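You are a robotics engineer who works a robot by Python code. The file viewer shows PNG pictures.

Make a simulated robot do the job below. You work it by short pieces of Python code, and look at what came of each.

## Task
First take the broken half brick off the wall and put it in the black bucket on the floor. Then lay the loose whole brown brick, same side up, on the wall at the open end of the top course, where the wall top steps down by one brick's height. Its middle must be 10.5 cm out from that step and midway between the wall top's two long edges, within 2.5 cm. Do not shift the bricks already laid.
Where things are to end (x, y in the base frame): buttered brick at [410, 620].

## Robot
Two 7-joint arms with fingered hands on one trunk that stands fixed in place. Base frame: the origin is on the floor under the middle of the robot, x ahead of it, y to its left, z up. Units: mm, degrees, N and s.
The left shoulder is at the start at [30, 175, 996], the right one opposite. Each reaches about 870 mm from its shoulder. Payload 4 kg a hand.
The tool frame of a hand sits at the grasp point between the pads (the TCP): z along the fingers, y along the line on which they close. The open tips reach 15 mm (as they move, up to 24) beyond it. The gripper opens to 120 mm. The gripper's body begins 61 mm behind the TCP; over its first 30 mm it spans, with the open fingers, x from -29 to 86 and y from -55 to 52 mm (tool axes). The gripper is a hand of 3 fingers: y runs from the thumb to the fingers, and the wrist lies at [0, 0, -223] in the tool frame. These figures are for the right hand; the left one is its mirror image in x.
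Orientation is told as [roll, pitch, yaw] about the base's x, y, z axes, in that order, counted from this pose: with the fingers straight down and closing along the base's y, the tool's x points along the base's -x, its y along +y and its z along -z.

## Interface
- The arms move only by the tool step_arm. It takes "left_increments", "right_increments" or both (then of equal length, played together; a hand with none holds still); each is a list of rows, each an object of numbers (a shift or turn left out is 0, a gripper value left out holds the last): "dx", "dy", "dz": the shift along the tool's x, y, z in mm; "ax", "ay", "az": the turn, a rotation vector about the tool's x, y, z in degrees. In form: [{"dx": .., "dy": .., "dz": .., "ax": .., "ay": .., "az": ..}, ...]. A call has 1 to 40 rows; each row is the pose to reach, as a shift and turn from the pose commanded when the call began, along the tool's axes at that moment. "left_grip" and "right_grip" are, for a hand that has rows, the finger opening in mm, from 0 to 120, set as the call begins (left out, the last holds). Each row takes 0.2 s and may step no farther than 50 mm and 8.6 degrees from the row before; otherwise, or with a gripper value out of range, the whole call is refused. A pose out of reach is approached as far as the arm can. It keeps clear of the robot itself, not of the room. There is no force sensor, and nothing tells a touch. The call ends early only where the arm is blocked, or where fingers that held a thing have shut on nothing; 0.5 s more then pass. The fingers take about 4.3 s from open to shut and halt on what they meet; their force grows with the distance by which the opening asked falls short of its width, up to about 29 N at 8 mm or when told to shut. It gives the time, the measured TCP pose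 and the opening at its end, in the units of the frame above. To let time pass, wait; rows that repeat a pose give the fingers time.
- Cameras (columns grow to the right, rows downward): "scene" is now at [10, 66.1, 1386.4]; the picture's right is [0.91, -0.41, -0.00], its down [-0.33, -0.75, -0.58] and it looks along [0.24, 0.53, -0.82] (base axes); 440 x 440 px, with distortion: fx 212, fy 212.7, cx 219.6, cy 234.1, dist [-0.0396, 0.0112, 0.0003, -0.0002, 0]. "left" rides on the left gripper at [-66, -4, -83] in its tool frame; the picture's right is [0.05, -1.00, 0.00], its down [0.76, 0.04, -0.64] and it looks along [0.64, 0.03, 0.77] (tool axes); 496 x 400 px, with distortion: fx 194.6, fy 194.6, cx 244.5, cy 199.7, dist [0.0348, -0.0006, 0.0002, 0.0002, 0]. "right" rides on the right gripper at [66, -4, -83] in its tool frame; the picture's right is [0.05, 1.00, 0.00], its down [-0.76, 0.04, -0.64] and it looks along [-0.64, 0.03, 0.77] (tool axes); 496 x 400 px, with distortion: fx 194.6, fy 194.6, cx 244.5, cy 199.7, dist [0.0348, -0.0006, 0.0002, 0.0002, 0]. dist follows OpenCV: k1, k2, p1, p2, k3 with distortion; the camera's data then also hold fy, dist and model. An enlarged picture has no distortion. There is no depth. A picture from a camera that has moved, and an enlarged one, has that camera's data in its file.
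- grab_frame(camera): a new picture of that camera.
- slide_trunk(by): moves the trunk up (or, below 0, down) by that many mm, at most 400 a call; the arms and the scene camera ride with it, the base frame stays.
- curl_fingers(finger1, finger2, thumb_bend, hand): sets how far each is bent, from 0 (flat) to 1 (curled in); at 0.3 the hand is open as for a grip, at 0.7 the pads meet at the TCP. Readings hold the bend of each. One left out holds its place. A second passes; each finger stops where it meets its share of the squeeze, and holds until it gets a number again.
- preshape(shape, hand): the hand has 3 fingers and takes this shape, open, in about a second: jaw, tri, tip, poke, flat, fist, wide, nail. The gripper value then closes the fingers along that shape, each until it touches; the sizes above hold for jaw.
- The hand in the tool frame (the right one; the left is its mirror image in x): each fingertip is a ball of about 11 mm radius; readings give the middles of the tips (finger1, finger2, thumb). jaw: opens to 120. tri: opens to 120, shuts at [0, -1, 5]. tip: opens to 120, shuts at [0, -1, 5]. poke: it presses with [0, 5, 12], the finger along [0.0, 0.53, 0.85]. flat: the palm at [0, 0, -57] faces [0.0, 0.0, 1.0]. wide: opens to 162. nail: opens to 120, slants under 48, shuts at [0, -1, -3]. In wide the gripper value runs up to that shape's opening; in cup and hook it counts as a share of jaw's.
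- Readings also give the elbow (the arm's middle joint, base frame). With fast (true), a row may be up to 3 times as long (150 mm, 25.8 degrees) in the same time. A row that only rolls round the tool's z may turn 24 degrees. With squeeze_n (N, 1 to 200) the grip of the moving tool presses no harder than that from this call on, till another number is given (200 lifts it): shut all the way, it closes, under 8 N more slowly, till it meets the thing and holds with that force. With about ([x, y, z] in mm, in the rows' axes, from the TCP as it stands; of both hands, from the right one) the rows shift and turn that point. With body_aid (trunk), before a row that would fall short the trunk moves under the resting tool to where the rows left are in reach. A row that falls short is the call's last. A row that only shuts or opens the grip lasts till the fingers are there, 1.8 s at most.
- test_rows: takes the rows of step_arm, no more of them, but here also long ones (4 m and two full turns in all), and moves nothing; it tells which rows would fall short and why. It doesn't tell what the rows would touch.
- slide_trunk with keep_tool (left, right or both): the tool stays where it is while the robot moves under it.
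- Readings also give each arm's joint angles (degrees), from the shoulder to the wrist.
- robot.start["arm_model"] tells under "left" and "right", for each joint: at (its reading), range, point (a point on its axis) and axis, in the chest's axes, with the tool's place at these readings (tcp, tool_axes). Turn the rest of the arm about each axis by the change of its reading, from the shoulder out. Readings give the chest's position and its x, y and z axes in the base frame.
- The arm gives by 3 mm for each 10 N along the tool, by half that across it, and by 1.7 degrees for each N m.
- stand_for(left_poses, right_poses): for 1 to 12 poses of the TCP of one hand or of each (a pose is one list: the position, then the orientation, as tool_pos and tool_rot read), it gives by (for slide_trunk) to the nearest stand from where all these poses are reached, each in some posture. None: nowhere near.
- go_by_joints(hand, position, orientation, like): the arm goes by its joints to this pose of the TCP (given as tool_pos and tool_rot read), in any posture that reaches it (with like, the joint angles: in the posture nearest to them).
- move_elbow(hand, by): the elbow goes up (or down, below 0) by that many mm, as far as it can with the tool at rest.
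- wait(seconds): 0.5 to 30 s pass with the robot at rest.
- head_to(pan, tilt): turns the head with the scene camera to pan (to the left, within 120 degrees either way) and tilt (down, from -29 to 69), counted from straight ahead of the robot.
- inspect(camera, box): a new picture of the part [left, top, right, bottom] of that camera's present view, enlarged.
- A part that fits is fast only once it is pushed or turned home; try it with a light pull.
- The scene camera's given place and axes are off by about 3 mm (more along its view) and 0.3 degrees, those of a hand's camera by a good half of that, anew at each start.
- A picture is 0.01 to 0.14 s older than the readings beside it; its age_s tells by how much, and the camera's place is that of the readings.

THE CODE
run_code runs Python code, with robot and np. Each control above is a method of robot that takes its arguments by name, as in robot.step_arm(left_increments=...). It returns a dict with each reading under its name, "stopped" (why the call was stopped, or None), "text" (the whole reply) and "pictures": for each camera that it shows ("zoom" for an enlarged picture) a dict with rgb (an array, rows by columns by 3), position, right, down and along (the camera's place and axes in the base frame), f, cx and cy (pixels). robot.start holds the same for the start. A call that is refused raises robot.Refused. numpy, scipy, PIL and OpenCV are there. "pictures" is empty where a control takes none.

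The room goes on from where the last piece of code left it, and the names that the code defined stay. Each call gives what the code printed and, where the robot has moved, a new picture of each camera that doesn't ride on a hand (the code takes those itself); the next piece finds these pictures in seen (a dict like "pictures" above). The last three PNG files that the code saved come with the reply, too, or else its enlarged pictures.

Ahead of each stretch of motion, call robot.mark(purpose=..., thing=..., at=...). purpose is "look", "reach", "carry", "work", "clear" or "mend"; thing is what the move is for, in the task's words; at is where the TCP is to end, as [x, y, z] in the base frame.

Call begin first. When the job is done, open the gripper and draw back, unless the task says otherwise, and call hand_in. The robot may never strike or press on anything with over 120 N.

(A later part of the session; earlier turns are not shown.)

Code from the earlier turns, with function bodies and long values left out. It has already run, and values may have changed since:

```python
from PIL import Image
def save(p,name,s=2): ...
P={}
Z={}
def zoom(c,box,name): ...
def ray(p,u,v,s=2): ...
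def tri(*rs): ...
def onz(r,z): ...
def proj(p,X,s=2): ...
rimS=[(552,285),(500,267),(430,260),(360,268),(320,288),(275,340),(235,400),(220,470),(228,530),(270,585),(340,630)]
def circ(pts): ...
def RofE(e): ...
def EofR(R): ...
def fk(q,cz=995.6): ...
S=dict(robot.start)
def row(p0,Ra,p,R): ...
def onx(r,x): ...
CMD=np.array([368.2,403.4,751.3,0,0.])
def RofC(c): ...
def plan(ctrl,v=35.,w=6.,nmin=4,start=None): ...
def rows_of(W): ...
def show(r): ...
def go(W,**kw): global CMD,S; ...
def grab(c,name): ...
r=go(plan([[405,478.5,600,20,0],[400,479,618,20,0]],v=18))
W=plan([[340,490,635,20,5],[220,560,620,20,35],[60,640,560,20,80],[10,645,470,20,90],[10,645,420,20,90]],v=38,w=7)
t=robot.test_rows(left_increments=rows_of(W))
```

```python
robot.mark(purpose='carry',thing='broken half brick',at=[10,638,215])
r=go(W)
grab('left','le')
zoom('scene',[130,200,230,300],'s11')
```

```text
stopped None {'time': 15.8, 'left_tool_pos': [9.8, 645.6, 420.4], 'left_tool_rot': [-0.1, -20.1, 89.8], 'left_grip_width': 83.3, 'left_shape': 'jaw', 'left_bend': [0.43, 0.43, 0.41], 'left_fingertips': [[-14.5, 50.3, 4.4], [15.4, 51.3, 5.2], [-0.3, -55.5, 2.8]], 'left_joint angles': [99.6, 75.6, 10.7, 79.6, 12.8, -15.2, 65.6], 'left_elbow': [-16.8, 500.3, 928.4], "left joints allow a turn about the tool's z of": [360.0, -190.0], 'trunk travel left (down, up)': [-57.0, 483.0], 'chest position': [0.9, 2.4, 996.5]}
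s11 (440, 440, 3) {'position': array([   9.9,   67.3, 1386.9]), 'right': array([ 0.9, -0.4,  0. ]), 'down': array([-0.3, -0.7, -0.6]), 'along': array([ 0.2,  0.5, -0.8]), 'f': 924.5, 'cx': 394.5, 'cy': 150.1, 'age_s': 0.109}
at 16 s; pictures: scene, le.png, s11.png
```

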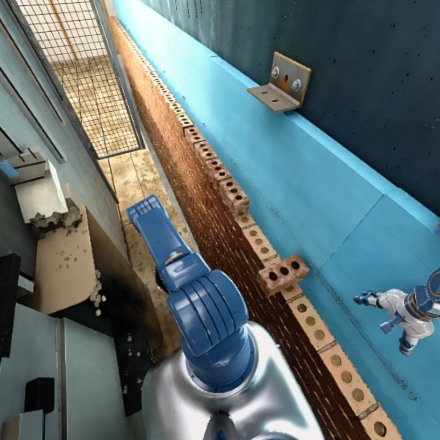

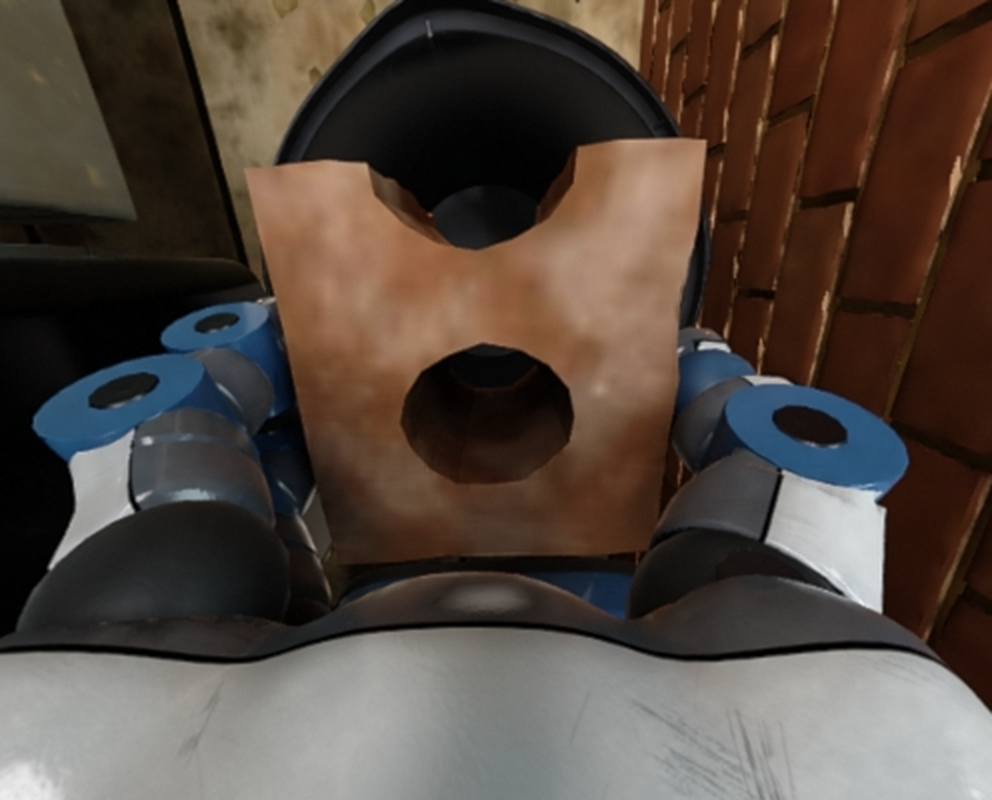

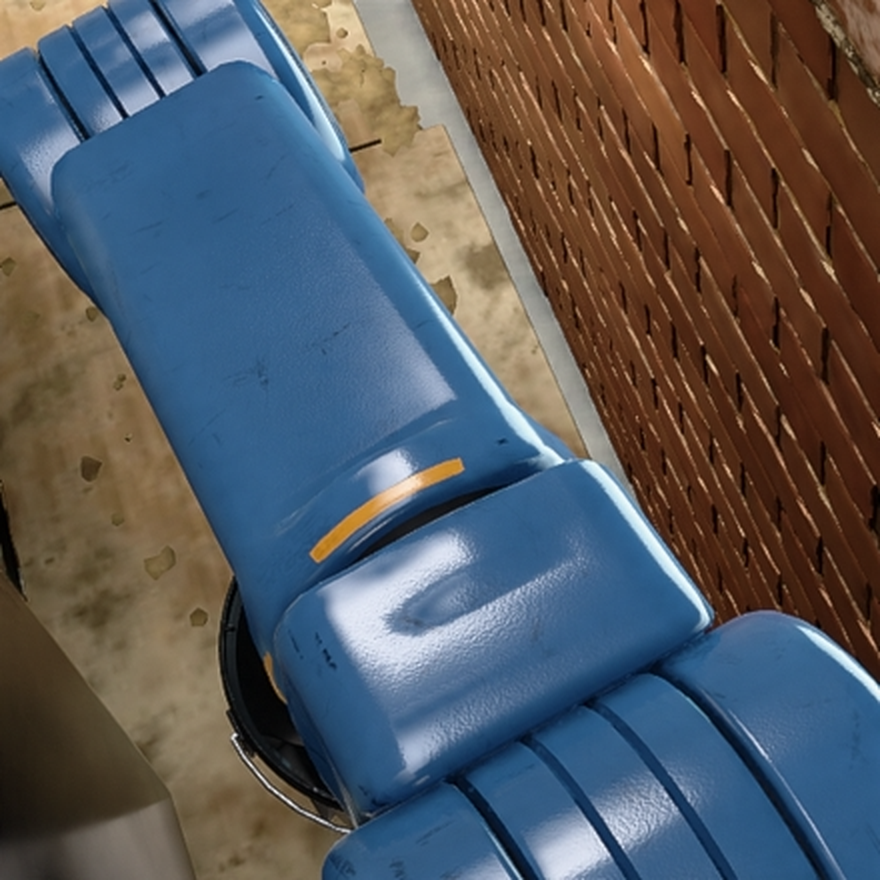

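```python
rim=[(274,160),(290,122),(320,80),(570,24),(620,60),(660,100),(680,135),(709,230),(708,275),(698,320),(264,275)]
for z in [265,275,285]: print(z,circ([onz(ray(P['le'],*q),z) for q in rim]))
print('tick',tri(ray(P['le'],429,30),ray(Z['s3'],348,294),ray(Z['l3'],281,505)))
print('bottom',[onz(ray(P['le'],*q),8) for q in [(434,210),(455,193),(490,185),(520,190),(540,205)]])
zoom('scene',[215,180,285,250],'s12')
```

```text
265 (array([  3.8, 657.2]), np.float64(137.0), 0.7)
275 (array([  4.2, 658. ]), np.float64(131.6), 0.7)
285 (array([  4.6, 658.9]), np.float64(126.2), 0.7)
tick (array([-11.3, 787.8, 262.3]), [4.5, 4.7, 2.5])
bottom [array([-57.6, 734.9,   8. ]), array([-31.3, 751.1,   8. ]), array([  9.8, 757. ,   8. ]), array([ 44.1, 749.9,   8. ]), array([ 67.1, 733.1,   8. ])]
s12 (440, 440, 3) {'position': array([   9.9,   67.3, 1386.9]), 'right': array([ 0.9, -0.4,  0. ]), 'down': array([-0.3, -0.7, -0.6]), 'along': array([ 0.2,  0.5, -0.8]), 'f': 1325.3, 'cx': 28.6, 'cy': 340.1, 'age_s': 0.109}
at 16 s; pictures: s12.png
```

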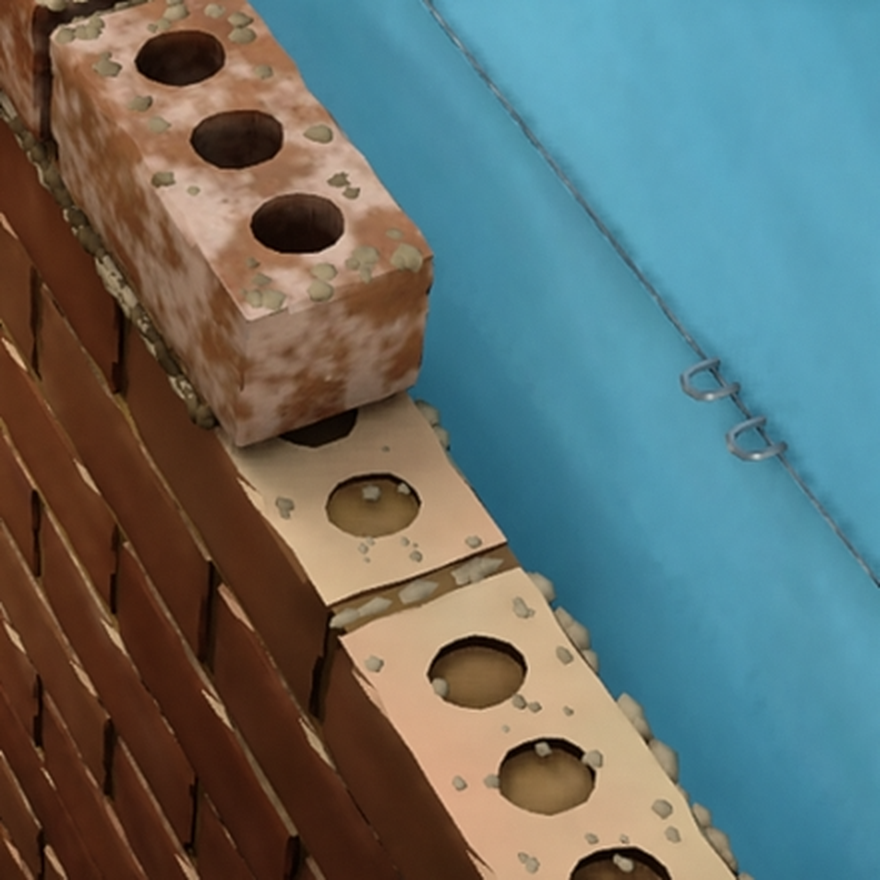

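```python
robot.mark(purpose='carry',thing='broken half brick',at=[5,638,215])
z_before=S['chest position'][2]
r=robot.slide_trunk(by=-57);S=r;show(r);print(r['right_tool_pos'])
CMD[2]-=57
for y in [645,635,628]:
  for z in [235,225,220,215,210,205]:
    W=plan([[7,y+5,300,20,90],[5,y,z,20,90]],v=28)
    t=robot.test_rows(left_increments=rows_of(W));print(y,z,t['text'].split('\n')[0][:170])
```

```text
stopped None {'time': 17.1, 'left_tool_pos': [10.6, 644.8, 364.9], 'left_tool_rot': [-0.1, -20.1, 89.8], 'left_grip_width': 83.3, 'left_shape': 'jaw', 'left_bend': [0.43, 0.43, 0.41], 'left_fingertips': [[-14.5, 50.3, 4.4], [15.4, 51.3, 5.2], [-0.3, -55.5, 2.8]], 'left_joint angles': [98.7, 75.1, 9.4, 80.1, 10.4, -15.2, 69.1], 'left_elbow': [-13.8, 499.5, 876.5], 'trunk travel left (down, up)': [0.0, 540.0], 'chest position': [0.5, 1.0, 938.1]}
[446.0, 11.2, 757.0]
645 235 every row is in reach
645 225 every row is in reach
645 220 every row is in reach
645 215 left hand would fall short: row 9 (row 9: joint 2 at its end (1 is at the shoulder); short by 5.0 mm and 0.0 degrees; no clear posture reaches the last pose from here; wi
645 210 left hand would fall short: row 8, 9 (row 8: joint 2 at its end (1 is at the shoulder); short by 6.0 mm and 0.0 degrees; no clear posture reaches the last pose from here;
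645 205 left hand would fall short: row 8, 9 (row 8: joint 2 at its end (1 is at the shoulder); short by 11.0 mm and 0.0 degrees; no clear posture reaches the last pose from here
635 235 every row is in reach
635 225 every row is in reach
635 220 every row is in reach
635 215 every row is in reach
635 210 every row is in reach
635 205 left hand would fall short: row 8, 9 (row 8: joint 2 at its end (1 is at the shoulder); short by 3.0 mm and 0.0 degrees; no clear posture reaches the last pose from here;
628 235 every row is in reach
628 225 every row is in reach
628 220 every row is in reach
628 215 every row is in reach
628 210 every row is in reach
628 205 every row is in reach
at 17 s; pictures: scene
```

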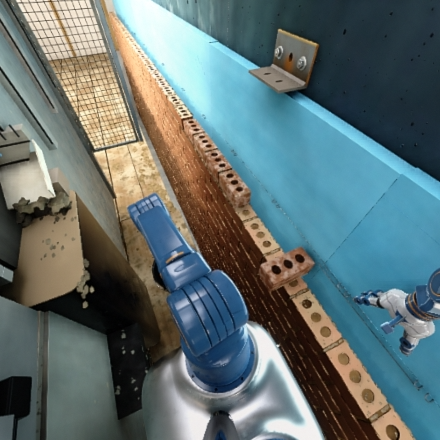

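```python
def intool(r,pos,rot):
    R=RofE(rot);return R.T@(r[0]-np.array(pos)),R.T@r[1]
for a,b in [((333,138),(189,281)),((313,181),(192,310))]:
    X,e=tri(intool(ray(Z['s1'],*a),[368.2,403.4,751.3],[-.1,0,0]),intool(ray(Z['s9'],*b),[405.3,477.6,568.9],[-.2,-20,0]))
    print(X,e,np.array([5,630,208])+RofC([0,0,0,20,90])@X)
for b in [(168,264),(189,281),(192,310)]:
    o,d=intool(ray(Z['s9'],*b),[405.3,477.6,568.9],[-.2,-20,0])
    for y in [-12,0,12]:
        X=o+d*(y-o[1])/d[1];print(b,X,np.array([5,630,208])+RofC([0,0,0,20,90])@X)
```

```text
[ 33.2  -2.9 -92.7] [0.0, 0.0] [  7.9 567.1 283.8]
[ 38.3  -5.3 -70.4] [0.9, 0.9] [ 10.3 569.9 261.1]
(168, 264) [  40.3  -12.  -136.6] [ 17.  545.4 322.6]
(168, 264) [  38.7    0.  -113.8] [  5.  554.7 301.7]
(168, 264) [ 37.2  12.  -91.1] [ -7.  563.9 280.9]
(189, 281) [  34.5  -12.  -110.7] [ 17.  559.7 300.2]
(189, 281) [ 32.8   0.  -87.1] [  5.  569.4 278.6]
(189, 281) [ 31.1  12.  -63.6] [ -7.  579.1 257.1]
(192, 310) [ 38.9 -12.  -82. ] [ 17.  565.4 271.7]
(192, 310) [ 37.3  -0.  -57.6] [  5.  575.2 249.4]
(192, 310) [ 35.8  12.  -33.2] [ -7. 585. 227.]
at 17 s; pictures: none, as the robot has not moved
```

```python
W=plan([[7,640,300,20,90],[5,630,208,20,90]],v=26)
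t=robot.test_rows(left_increments=rows_of(W));print(t['text'])
robot.mark(purpose='carry',thing='broken half brick',at=[5,630,208])
r=go(W)
p=grab('left','lf')
```

```text
every row is in reach
left fingertips at the last pose, as now bent (base frame): [[-46.0, 645.0, 208.0], [-46.0, 617.0, 198.0], [60.0, 630.0, 205.0]]
stopped None {'time': 19.3, 'left_tool_pos': [6.1, 629.0, 210.5], 'left_tool_rot': [-0.2, -20.0, 89.8], 'left_grip_width': 83.8, 'left_shape': 'jaw', 'left_bend': [0.43, 0.43, 0.41], 'left_fingertips': [[-14.5, 50.3, 4.4], [15.4, 51.3, 5.2], [-0.3, -55.5, 2.8]], 'left_joint angles': [93.4, 112.8, 3.2, 23.2, 13.9, 4.1, 70.5], 'left_elbow': [12.9, 393.8, 688.4], "left joints allow a turn about the tool's z of": [290.0, -120.0], 'trunk travel left (down, up)': [0.0, 540.0], 'chest position': [0.4, 1.0, 938.1]}
at 19 s; pictures: scene, lf.png
```

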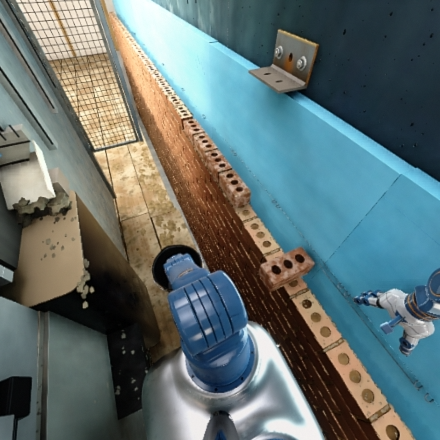

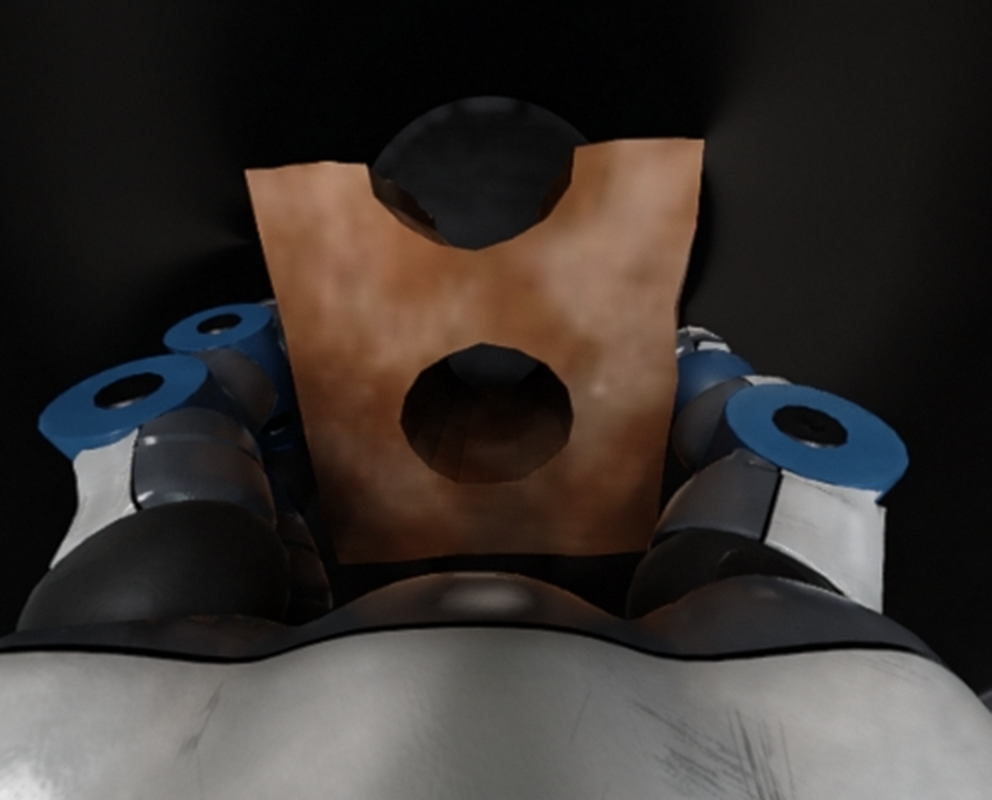

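```python
robot.mark(purpose='clear',thing='broken half brick',at=[5,630,208])
r=go([CMD],left_grip=108)
p=grab('left','lg')
zoom('scene',[245,230,325,310],'s13')
```

```text
stopped None {'time': 21.1, 'left_tool_pos': [6.4, 629.4, 210.2], 'left_tool_rot': [-0.2, -20.2, 89.8], 'left_grip_width': 109.2, 'left_shape': 'jaw', 'left_bend': [0.34, 0.34, 0.34], 'left_fingertips': [[-14.7, 64.0, 4.6], [15.9, 64.1, 5.2], [0.3, -66.2, 2.9]], 'left_joint angles': [92.8, 115.7, 0.7, 17.2, 14.6, 7.1, 72.6], 'left_elbow': [15.5, 379.9, 674.4], "left joints allow a turn about the tool's z of": [290.0, -110.0], 'trunk travel left (down, up)': [0.0, 540.0], 'chest position': [-0.1, 0.6, 937.9]}
s13 (440, 440, 3) {'position': array([   9.8,   66.1, 1329.2]), 'right': array([ 0.9, -0.4, -0. ]), 'down': array([-0.3, -0.7, -0.6]), 'along': array([ 0.2,  0.5, -0.8]), 'f': 1144.6, 'cx': -137.3, 'cy': 24.2, 'age_s': 0.121}
at 21 s; pictures: scene, lg.png, s13.png
```

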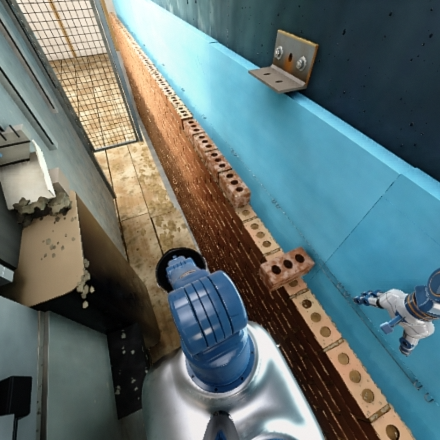

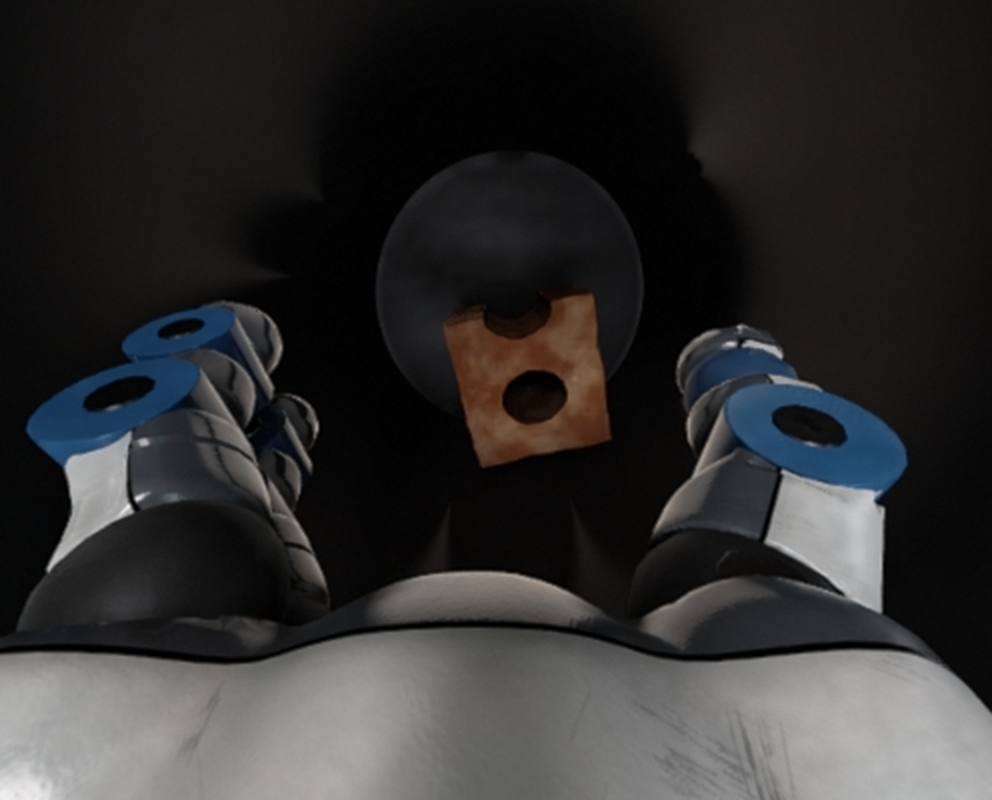

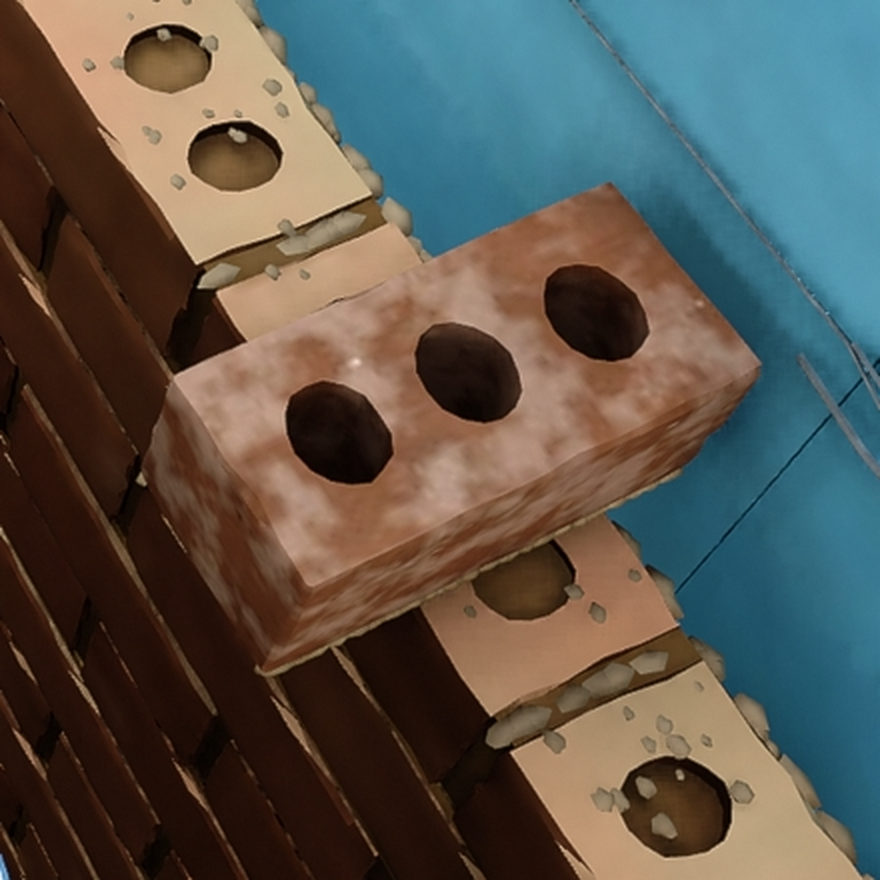

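```python
for z in [5,10,20]:
    print(z,'before',circ([onz(ray(P['lf'],*q),z) for q in [(372,170),(392,138),(430,109),(485,96),(530,103),(560,119),(584,143)]]),
      'after',circ([onz(ray(P['lg'],*q),z) for q in [(377,290),(390,230),(430,177),(510,150),(580,171),(625,220),(644,290),(636,340),(610,385),(390,350),(420,392),(458,415)]]))
zoom('scene',[140,225,220,305],'s14')
im=np.asarray(P['lg']['rgb']).astype(float);Image.fromarray((255*(im/255)**.45).astype(np.uint8)).resize((992,800),Image.LANCZOS).save('lg_b.png')
```

```text
5 before (array([  2.7, 665.7]), np.float64(94.8), 0.3) after (array([ 18.3, 630.6]), np.float64(101.0), 1.3)
10 before (array([  2.8, 665.6]), np.float64(93.3), 0.3) after (array([ 18.2, 631.1]), np.float64(99.3), 1.3)
20 before (array([  3. , 665.5]), np.float64(90.2), 0.3) after (array([ 17.9, 632.2]), np.float64(96.0), 1.2)
s14 (440, 440, 3) {'position': array([   9.8,   66.1, 1329.2]), 'right': array([ 0.9, -0.4, -0. ]), 'down': array([-0.3, -0.7, -0.6]), 'along': array([ 0.2,  0.5, -0.8]), 'f': 1154.5, 'cx': 437.5, 'cy': 50.8, 'age_s': 0.121}
at 21 s; pictures: s14.png, lg_b.png
```

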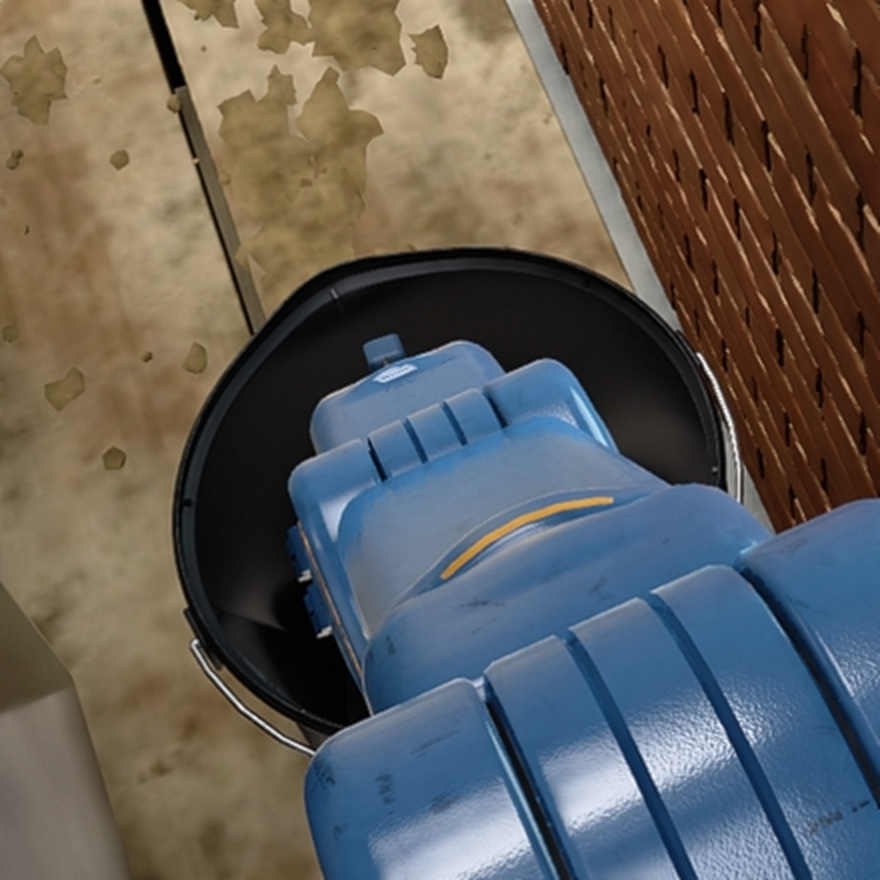

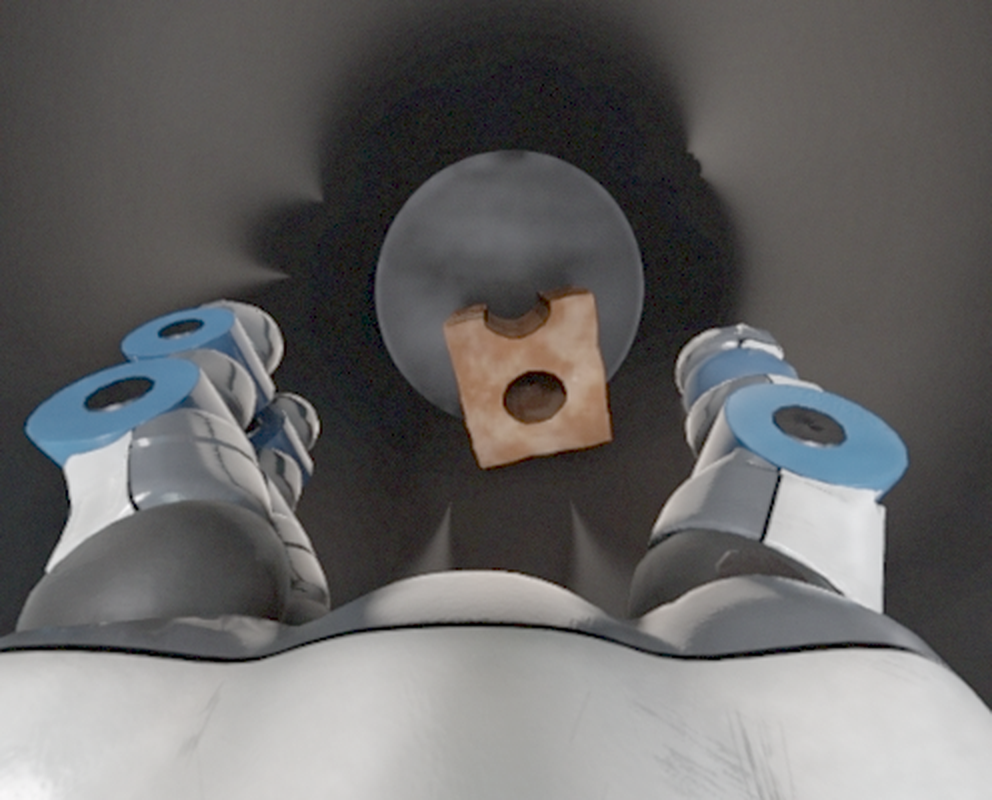

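```python
rim2=[(690,342),(660,312),(610,277),(560,257),(490,246),(240,352),(200,410),(177,480),(174,550),(240,690),(300,725)]
print('now',circ([onz(ray(Z['s14'],*q),266) for q in rim2]),'start',circ([onz(ray(Z['s3'],*q),266) for q in rimS if q not in [(360,268),(320,288)]]))
for a,b in [((348,294),(335,294)),((232,453),(188,503)),((236,560),(194,643))]:
    A=onz(ray(Z['s3'],*a),262);B=onz(ray(Z['s14'],*b),262);print(A,B,np.linalg.norm(A-B))
# whole brick
print([onz(ray(Z['s13'],*q),606) for q in [(172,378),(310,587),(611,182),(762,368),(339,432),(468,372),(596,313)]])
W=plan([[7,632,300,20,90],[15,625,450,18,85],[110,540,650,10,55],[280,370,720,2,12],[385,308,700,0,2],[394,304,660,0,1.5]],v=44,w=7.5)
print(W)
t=robot.test_rows(left_increments=rows_of(W));print(t['text'])
```

```text
now (array([ 25.5, 623.8]), np.float64(140.2), 0.7) start (array([ 11.3, 653.6]), np.float64(137.2), 1.0)
[ -7.5 784.7 262. ] [  2.4 757.1 262. ] 29.287384290140235
[-111.9  698.7  262. ] [-100.   669.5  262. ] 31.493338965662367
[-128.2  624.3  262. ] [-116.   595.5  262. ] 31.32544353187876
[array([303.4, 339. , 606. ]), array([305.8, 253.6, 606. ]), array([493.5, 342.5, 606. ]), array([494.9, 257.6, 606. ]), array([345.5, 297.4, 606. ]), array([399.5, 298.5, 606. ]), array([454.9, 299.5, 606. ])]
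[[  5.1 630.1 214.3  20.   90. ]
 [  5.8 630.5 239.4  20.   89.9]
 [  7.3 630.3 278.9  19.8  89.4]
 [  9.8 628.9 320.8  19.4  88.4]
 [ 13.7 625.8 361.7  18.9  86.9]
 [ 19.4 620.9 401.2  18.2  84.7]
 [ 27.1 614.2 438.6  17.4  81.9]
 [ 36.6 605.6 473.7  16.4  78.6]
 [ 47.9 595.5 506.2  15.4  74.9]
 [ 60.7 583.9 536.2  14.3  70.8]
 [ 74.8 570.9 563.6  13.2  66.5]
 [ 90.1 556.6 588.4  12.1  62. ]
 [106.5 541.1 610.4  11.   57.3]
 [123.9 524.5 629.7   9.9  52.5]
 [142.1 506.9 646.3   8.9  47.5]
 [161.2 488.4 660.4   7.8  42.5]
 [181.  469.3 672.5   6.8  37.5]
 [201.7 449.8 682.6   5.9  32.5]
 [223.3 429.9 691.    4.9  27.6]
 [246.  409.6 697.5   4.   22.8]
 [270.  389.3 702.3   3.1  18.1]
 [295.8 368.8 704.9   2.3  13.6]
 [323.5 348.5 704.6   1.5   9.5]
 [352.8 328.7 699.3   0.7   5.7]
 [379.8 311.8 684.5   0.2   2.7]
 [392.3 304.8 665.8   0.    1.6]
 [394.  304.  660.    0.    1.5]]
every row is in reach
left fingertips at the last pose, as now bent (base frame): [[408.0, 368.0, 655.0], [377.0, 367.0, 655.0], [396.0, 237.0, 657.0]]
at 21 s; pictures: scene
```

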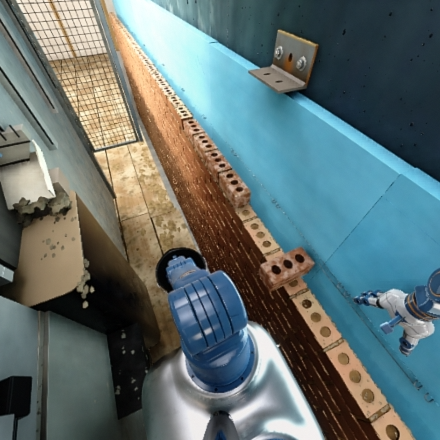

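```python
robot.mark(purpose='reach',thing='loose whole brown brick',at=[396,304,584])
r=go(W,left_grip=118)
p=grab('left','lh')
print('step bottom near',tri(ray(Z['s12'],238,447),ray(Z['l4'],265,622)))
for z in [598,602,606]: print(z,[onz(ray(Z['s12'],*q),z) for q in [(247,322),(433,257),(298,224),(237,139),(180,58)]])
for z in [512,518]: print(z,[onz(ray(Z['s12'],*q),z) for q in [(238,447),(416,386),(328,606),(507,541),(385,448)]],[onz(ray(Z['l4'],*q),z) for q in [(265,622),(636,592),(413,125),(182,292)]],[onz(ray(Z['l5'],*q),z) for q in [(355,580),(206,198),(778,592),(677,182),(398,321)]])
```

```text
stopped None {'time': 26.9, 'left_tool_pos': [393.2, 304.0, 659.5], 'left_tool_rot': [-0.1, 0.0, 1.6], 'left_grip_width': 118.8, 'left_shape': 'jaw', 'left_bend': [0.31, 0.31, 0.3], 'left_fingertips': [[-16.2, 69.3, 5.2], [14.9, 70.0, 4.9], [-0.4, -71.0, 3.4]], 'left_joint angles': [-6.9, 40.8, -34.5, 118.5, 8.4, 19.5, 64.7], 'left_elbow': [271.9, 245.1, 1158.4], "left joints allow a turn about the tool's z of": [300.0, -160.0], 'trunk travel left (down, up)': [0.0, 540.0], 'chest position': [1.0, -0.7, 937.2]}
step bottom near (array([373.6, 694.5, 535.2]), [0.8, 0.8])
598 [array([378.7, 704.7, 598. ]), array([464.5, 705.8, 598. ]), array([422.5, 745.3, 598. ]), array([421.8, 800.7, 598. ]), array([421.5, 856.2, 598. ])]
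602 [array([376.9, 701.5, 602. ]), array([462.2, 702.6, 602. ]), array([420.4, 741.8, 602. ]), array([419.7, 797. , 602. ]), array([419.4, 852.2, 602. ])]
606 [array([375. , 698.2, 606. ]), array([459.9, 699.4, 606. ]), array([418.3, 738.4, 606. ]), array([417.6, 793.3, 606. ]), array([417.3, 848.2, 606. ])]
512 [array([383. , 710.6, 512. ]), array([469.6, 710. , 512. ]), array([378.9, 618.8, 512. ]), array([463.1, 618.4, 512. ]), array([440.5, 684.2, 512. ])] [array([368.9, 718.7, 512. ]), array([370.6, 624.4, 512. ]), array([455. , 623.1, 512. ]), array([432.2, 688.9, 512. ])] [array([380.1, 717.5, 512. ]), array([458.7, 717.6, 512. ]), array([373. , 622.8, 512. ]), array([456.5, 622.1, 512. ]), array([433.8, 687.4, 512. ])]
518 [array([380.4, 706.1, 518. ]), array([466.5, 705.6, 518. ]), array([376.3, 615. , 518. ]), array([460. , 614.6, 518. ]), array([437.5, 680. , 518. ])] [array([370.1, 712.7, 518. ]), array([371.8, 620.2, 518. ]), array([454.6, 618.9, 518. ]), array([432.2, 683.5, 518. ])] [array([381.5, 711.3, 518. ]), array([458.1, 711.4, 518. ]), array([374.5, 619. , 518. ]), array([455.9, 618.3, 518. ]), array([433.8, 682. , 518. ])]
at 27 s; pictures: scene, lh.png
```

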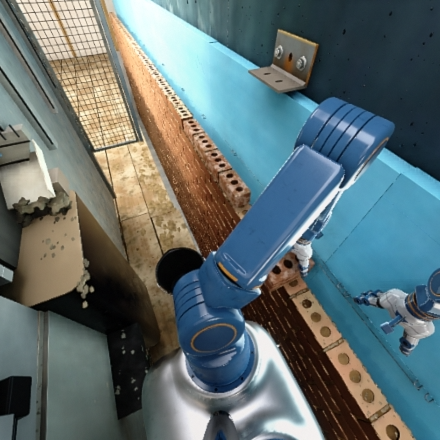

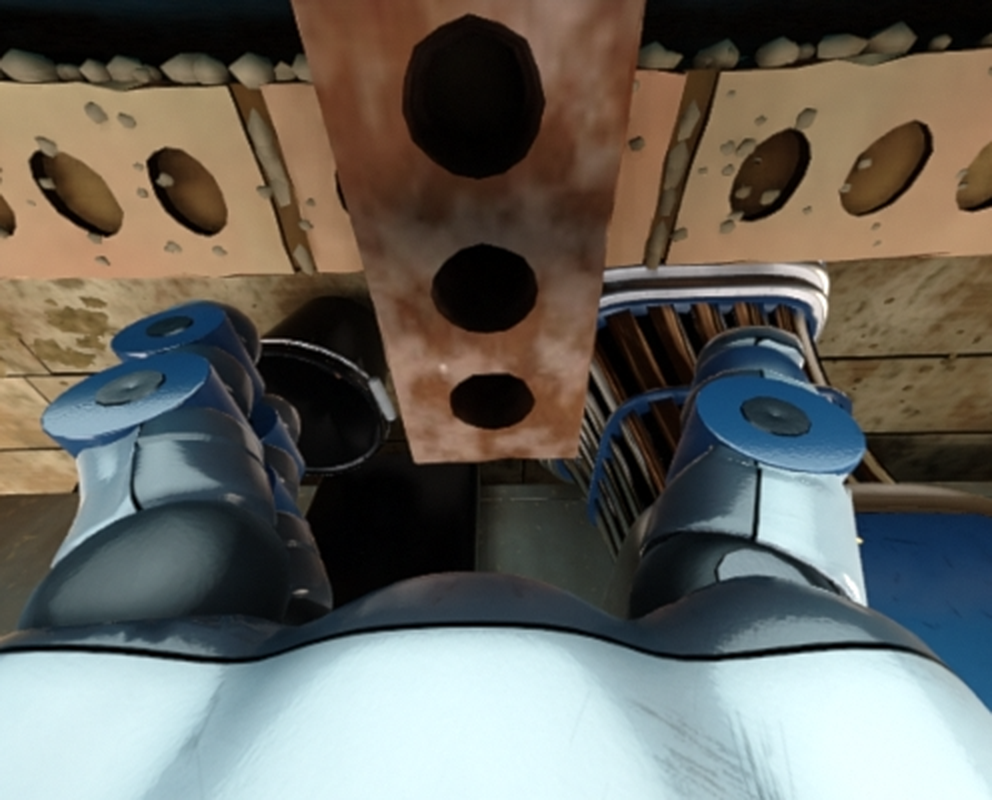

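```python
zoom('left',[150,0,330,240],'l8')
zoom('left',[0,10,170,150],'l9')
print('near left',tri(ray(P['lh'],414,463),ray(Z['l2'],222,716)))
print('near right',tri(ray(P['lh'],577,457),ray(Z['l2'],522,696)))
print('near hole',tri(ray(P['lh'],490,401),ray(Z['l2'],397,568),ray(P['la'],934,466)))
print('spot',tri(ray(P['lh'],443,368),ray(Z['l2'],331,493),ray(P['la'],882,427)))
for z in [598,601,604]:
    print(z,[onz(ray(P['lh'],*q),z)[:2] for q in [(414,463),(577,457),(290,0),(645,0),(484,243),(484,332),(470,13),(476,179),(490,373),(490,429)]])
print('wall',tri(ray(P['lh'],680,234),ray(Z['r1'],357,204),ray(Z['l2'],681,298)))
```

```text
l8 (394, 496, 3) {'position': array([459.8, 302.1, 741.2]), 'right': array([-0., -1., -0.]), 'down': array([-0.8,  0. ,  0.6]), 'along': array([-0.6,  0. , -0.8]), 'f': 328.7, 'cx': 255.4, 'cy': 326.3, 'age_s': 0.12}
l9 (394, 496, 3) {'position': array([459.8, 302.1, 741.2]), 'right': array([-0., -1., -0.]), 'down': array([-0.8,  0. ,  0.6]), 'along': array([-0.6,  0. , -0.8]), 'f': 564.0, 'cx': 689.8, 'cy': 531.4, 'age_s': 0.12}
near left (array([301.8, 345.9, 605.1]), [0.5, 0.5])
near right (array([303.1, 259.7, 603.9]), [0.6, 0.6])
near hole (array([343.4, 304.4, 603.4]), [0.6, 1.2, 1.4])
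spot (array([361.1, 324.7, 600.5]), [0.9, 1.4, 1.0])
598 [array([294.1, 348.4]), array([297. , 258.4]), array([472.3, 352.3]), array([470.2, 262.7]), array([412.5, 305.4]), array([376.3, 306.6]), array([469.4, 307. ]), array([432.5, 307.3]), array([355. , 304.6]), array([319.5, 305.5])]
601 [array([297.6, 347.4]), array([300.4, 259.3]), array([472. , 351.3]), array([470. , 263.5]), array([413.5, 305.3]), array([378.1, 306.5]), array([469.2, 306.9]), array([433.1, 307.2]), array([357.2, 304.6]), array([322.4, 305.4])]
604 [array([301.1, 346.5]), array([303.8, 260.2]), array([471.8, 350.2]), array([469.8, 264.4]), array([414.5, 305.3]), array([379.8, 306.5]), array([469. , 306.8]), array([433.7, 307.1]), array([359.4, 304.5]), array([325.4, 305.4])]
wall (array([385.2, 197.6, 512.2]), [0.5, 0.9, 0.5])
at 27 s; pictures: l8.png, l9.png
```

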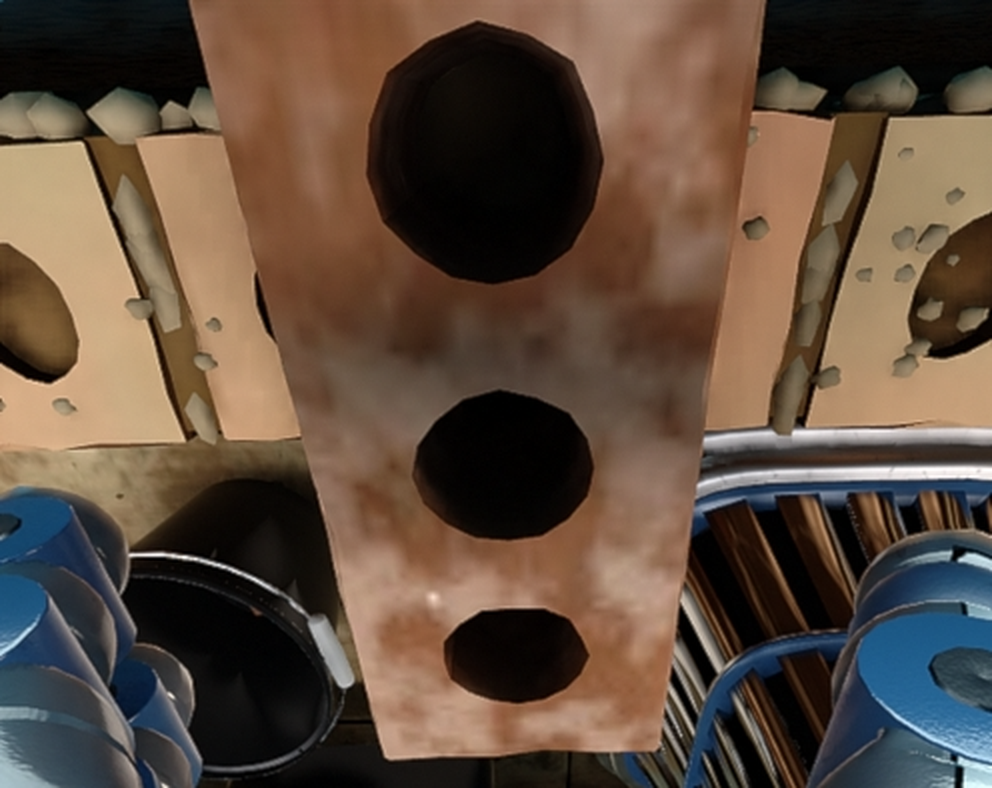

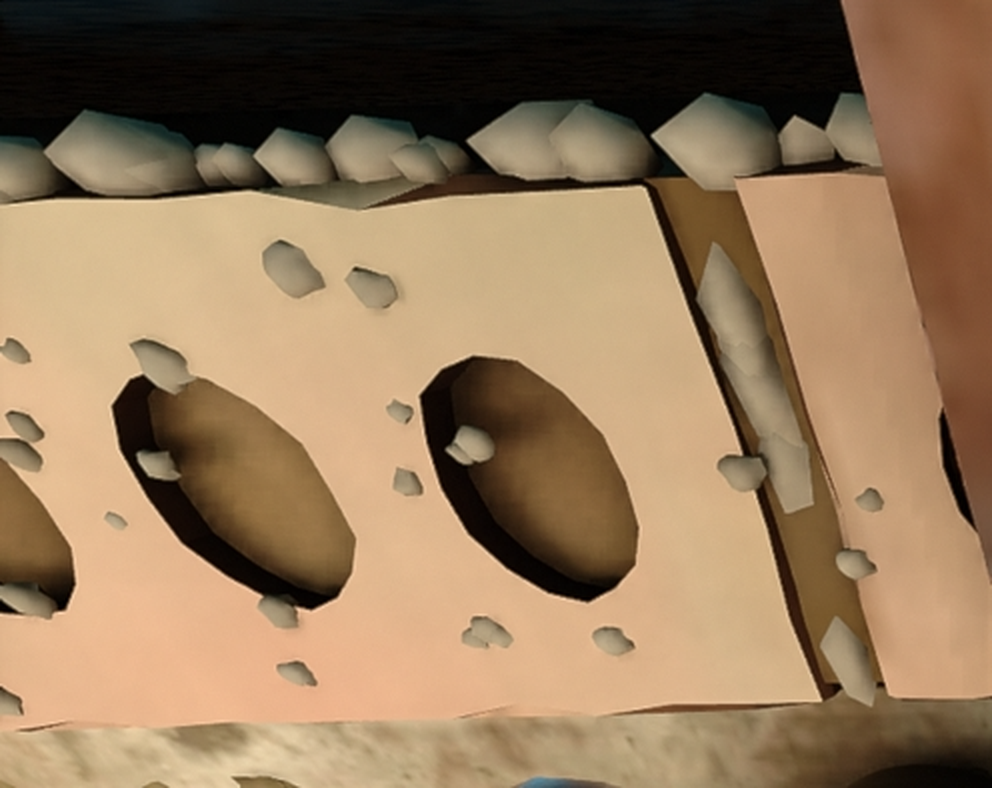

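```python
W=plan([[396.3,304.5,584.5,0,1.4]],v=25)
robot.mark(purpose='reach',thing='loose whole brown brick',at=[396.3,304.5,584.5])
r=go(W)
if r['stopped'] is None:
    r=go([CMD],left_grip=0)
p=grab('left','li')
```

```text
stopped None {'time': 28.5, 'left_tool_pos': [396.2, 303.8, 583.7], 'left_tool_rot': [-0.1, 0.0, 1.6], 'left_grip_width': 118.8, 'left_shape': 'jaw', 'left_bend': [0.31, 0.31, 0.28], 'left_fingertips': [[-16.2, 69.3, 5.2], [14.9, 70.0, 4.9], [-0.4, -71.0, 3.4]], 'left_joint angles': [1.8, 51.3, -27.6, 114.0, 11.0, 11.8, 62.3], 'left_elbow': [309.4, 260.2, 1101.5], "left joints allow a turn about the tool's z of": [310.0, -160.0], 'trunk travel left (down, up)': [0.0, 540.0], 'chest position': [1.0, -0.7, 937.2]}
stopped None {'time': 30.7, 'left_tool_pos': [394.8, 302.8, 583.5], 'left_tool_rot': [0.2, 0.1, 1.7], 'left_grip_width': 83.4, 'left_shape': 'jaw', 'left_bend': [0.43, 0.43, 0.42], 'left_fingertips': [[-14.8, 51.8, 4.3], [15.4, 51.8, 5.0], [0.0, -54.7, 2.9]], 'left_joint angles': [1.7, 51.5, -27.7, 114.0, 11.0, 11.5, 62.4], 'left_elbow': [309.8, 260.4, 1100.9], "left joints allow a turn about the tool's z of": [310.0, -160.0], 'trunk travel left (down, up)': [0.0, 540.0], 'chest position': [1.0, -0.8, 937.2]}
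at 31 s; pictures: scene, li.png
```

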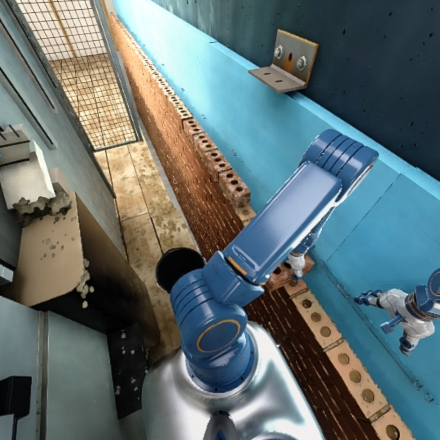

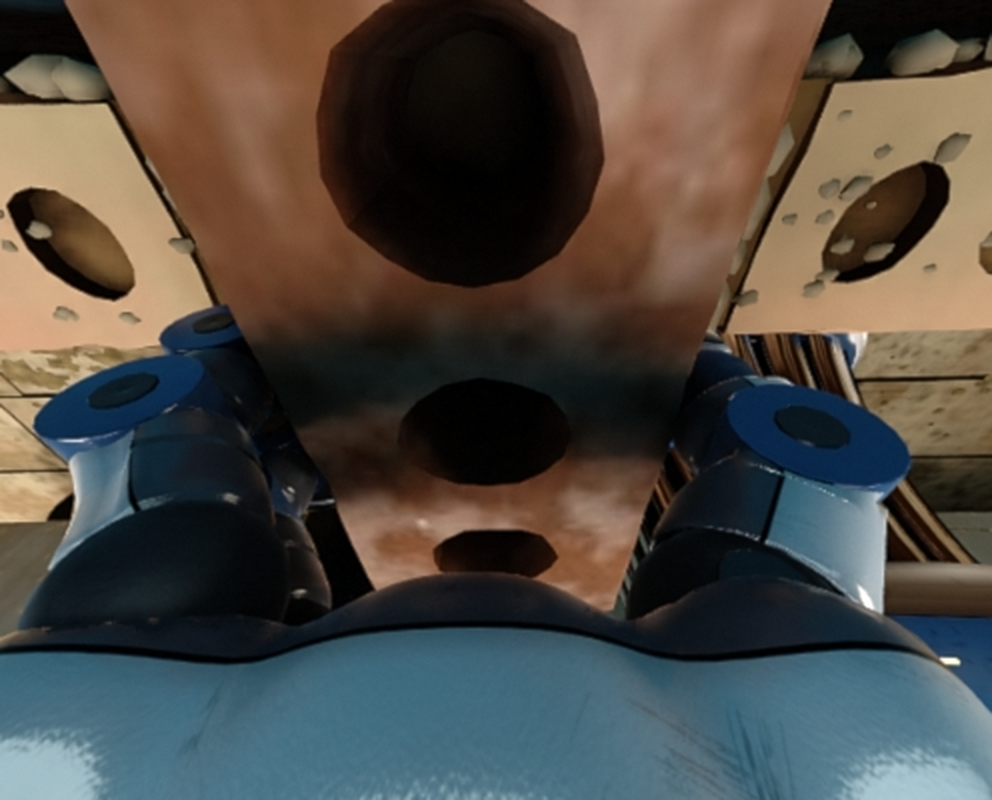

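```python
G=dict(S)
robot.mark(purpose='carry',thing='loose whole brown brick',at=[411,606,584])
r=go(plan([[396,304.5,606,0,1.4],[388,306,624,0,1.4]],v=16))
p=grab('left','lj')
```

```text
stopped None {'time': 32.3, 'left_tool_pos': [387.7, 305.2, 623.9], 'left_tool_rot': [-0.1, 0.2, 1.6], 'left_grip_width': 84.3, 'left_shape': 'jaw', 'left_bend': [0.42, 0.42, 0.42], 'left_fingertips': [[-14.8, 51.8, 4.3], [15.4, 51.8, 5.0], [0.5, -53.9, 3.1]], 'left_joint angles': [-2.4, 45.0, -31.2, 118.2, 10.2, 14.5, 62.5], 'left_elbow': [289.3, 254.8, 1134.6], "left joints allow a turn about the tool's z of": [300.0, -160.0], 'trunk travel left (down, up)': [0.0, 540.0], 'chest position': [1.0, 0.5, 937.3]}
at 32 s; pictures: scene, lj.png
```

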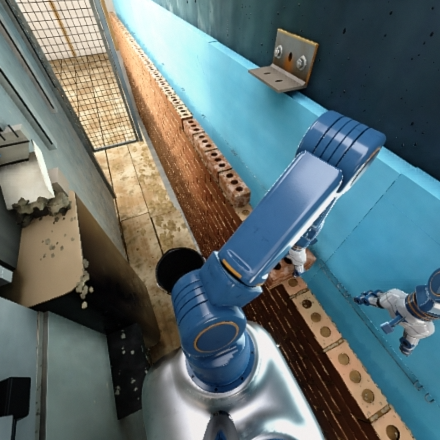

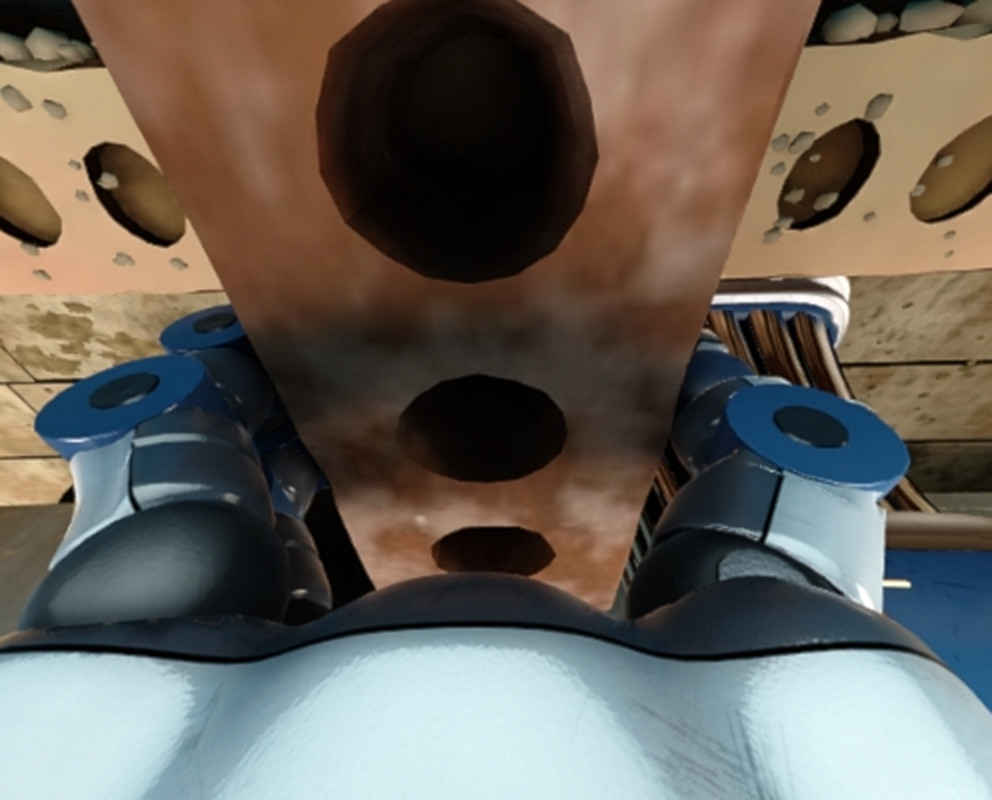

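```python
pos,rot=S['left_tool_pos'],S['left_tool_rot']
def tpl(p,q,ax,val):
    o,d=intool(ray(p,*q),pos,rot);return o+d*(val-o[ax])/d[ax]
print('holes (tool)',[tpl(P['lj'],q,2,-17.5) for q in [(480,374),(483,481),(468,283),(397,430),(567,432)]])
print('edges',[tpl(P['lj'],q,2,-17.5) for q in [(74,0),(372,585),(822,0),(613,608)]])
print('thumb knuckle',[tpl(P['lj'],q,0,x) for x in (-11,-14) for q in [(812,428),(910,460)]])
print('ties',[onz(ray(Z['s12'],*q),625) for q in [(718,362),(737,388),(682,385),(690,368),(765,421),(785,450),(728,445)]])
W=plan([[372,350,630,0,14],[368,470,634,0,62],[392,570,632,0,88],[410,597,622,0,90],[411.5,599,608,0,90]],v=30,w=6.5)
print(W)
t=robot.test_rows(left_increments=rows_of(W));print(t['text'])
cs=np.array([[sx*96,sy*45,0] for sx in(-1,1) for sy in(-1,1)])
print([(np.round((c[:3]+cs@RofC(c).T).max(0)[:2])).tolist() for c in W])
```

```text
holes (tool) [array([-19.3,   1.2, -17.5]), array([ 15.2,   2.8, -17.5]), array([-38.7,   1.9, -17.5]), array([ -4.4,  21.3, -17.5]), array([ -1.7, -17.7, -17.5])]
edges [array([-73. ,  42.8, -17.5]), array([ 70.8,  45.5, -17.5]), array([-68.9, -40.6, -17.5]), array([ 94.1, -42.1, -17.5])]
thumb knuckle [array([-11. , -60.9, -27.8]), array([-11. , -71.2, -36. ]), array([-14. , -57.7, -30.8]), array([-14. , -67.6, -38.5])]
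ties [array([522. , 590.4, 625. ]), array([521.5, 576.1, 625. ]), array([503.2, 586. , 625. ]), array([510.6, 592.1, 625. ]), array([522.2, 557.7, 625. ]), array([521.2, 542.5, 625. ]), array([503. , 553.3, 625. ])]
[[387.1 308.5 624.3   0.    2.1]
 [384.1 318.1 625.5   0.    5. ]
 [380.3 332.8 627.    0.    9.7]
 [377.3 348.  628.3   0.   14.9]
 [375.2 362.9 629.3   0.   20.2]
 [373.6 377.5 630.2   0.   25.4]
 [372.6 392.  630.9   0.   30.7]
 [372.  406.4 631.4   0.   36.1]
 [371.8 420.8 631.9   0.   41.4]
 [372.  435.3 632.3   0.   46.7]
 [372.6 450.  632.6   0.   52. ]
 [373.6 465.  632.8   0.   57.2]
 [375.1 480.4 632.9   0.   62.4]
 [377.1 496.5 632.9   0.   67.5]
 [379.9 513.1 632.7   0.   72.4]
 [383.7 530.6 632.1   0.   77.2]
 [388.8 549.1 630.9   0.   81.8]
 [395.9 568.9 628.6   0.   85.9]
 [405.  588.3 622.7   0.   89. ]
 [410.8 598.1 611.9   0.   90. ]
 [411.5 599.  608.    0.   90. ]]
every row is in reach
left fingertips at the last pose, as now bent (base frame): [[360.0, 613.0, 603.0], [360.0, 583.0, 603.0], [466.0, 598.0, 605.0]]
[[485.0, 357.0], [484.0, 371.0], [483.0, 393.0], [482.0, 416.0], [481.0, 438.0], [480.0, 459.0], [478.0, 480.0], [476.0, 499.0], [474.0, 518.0], [471.0, 536.0], [467.0, 553.0], [463.0, 570.0], [459.0, 586.0], [455.0, 602.0], [452.0, 618.0], [449.0, 634.0], [447.0, 651.0], [448.0, 668.0], [452.0, 685.0], [456.0, 694.0], [456.0, 695.0]]
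at 32 s; pictures: scene
```

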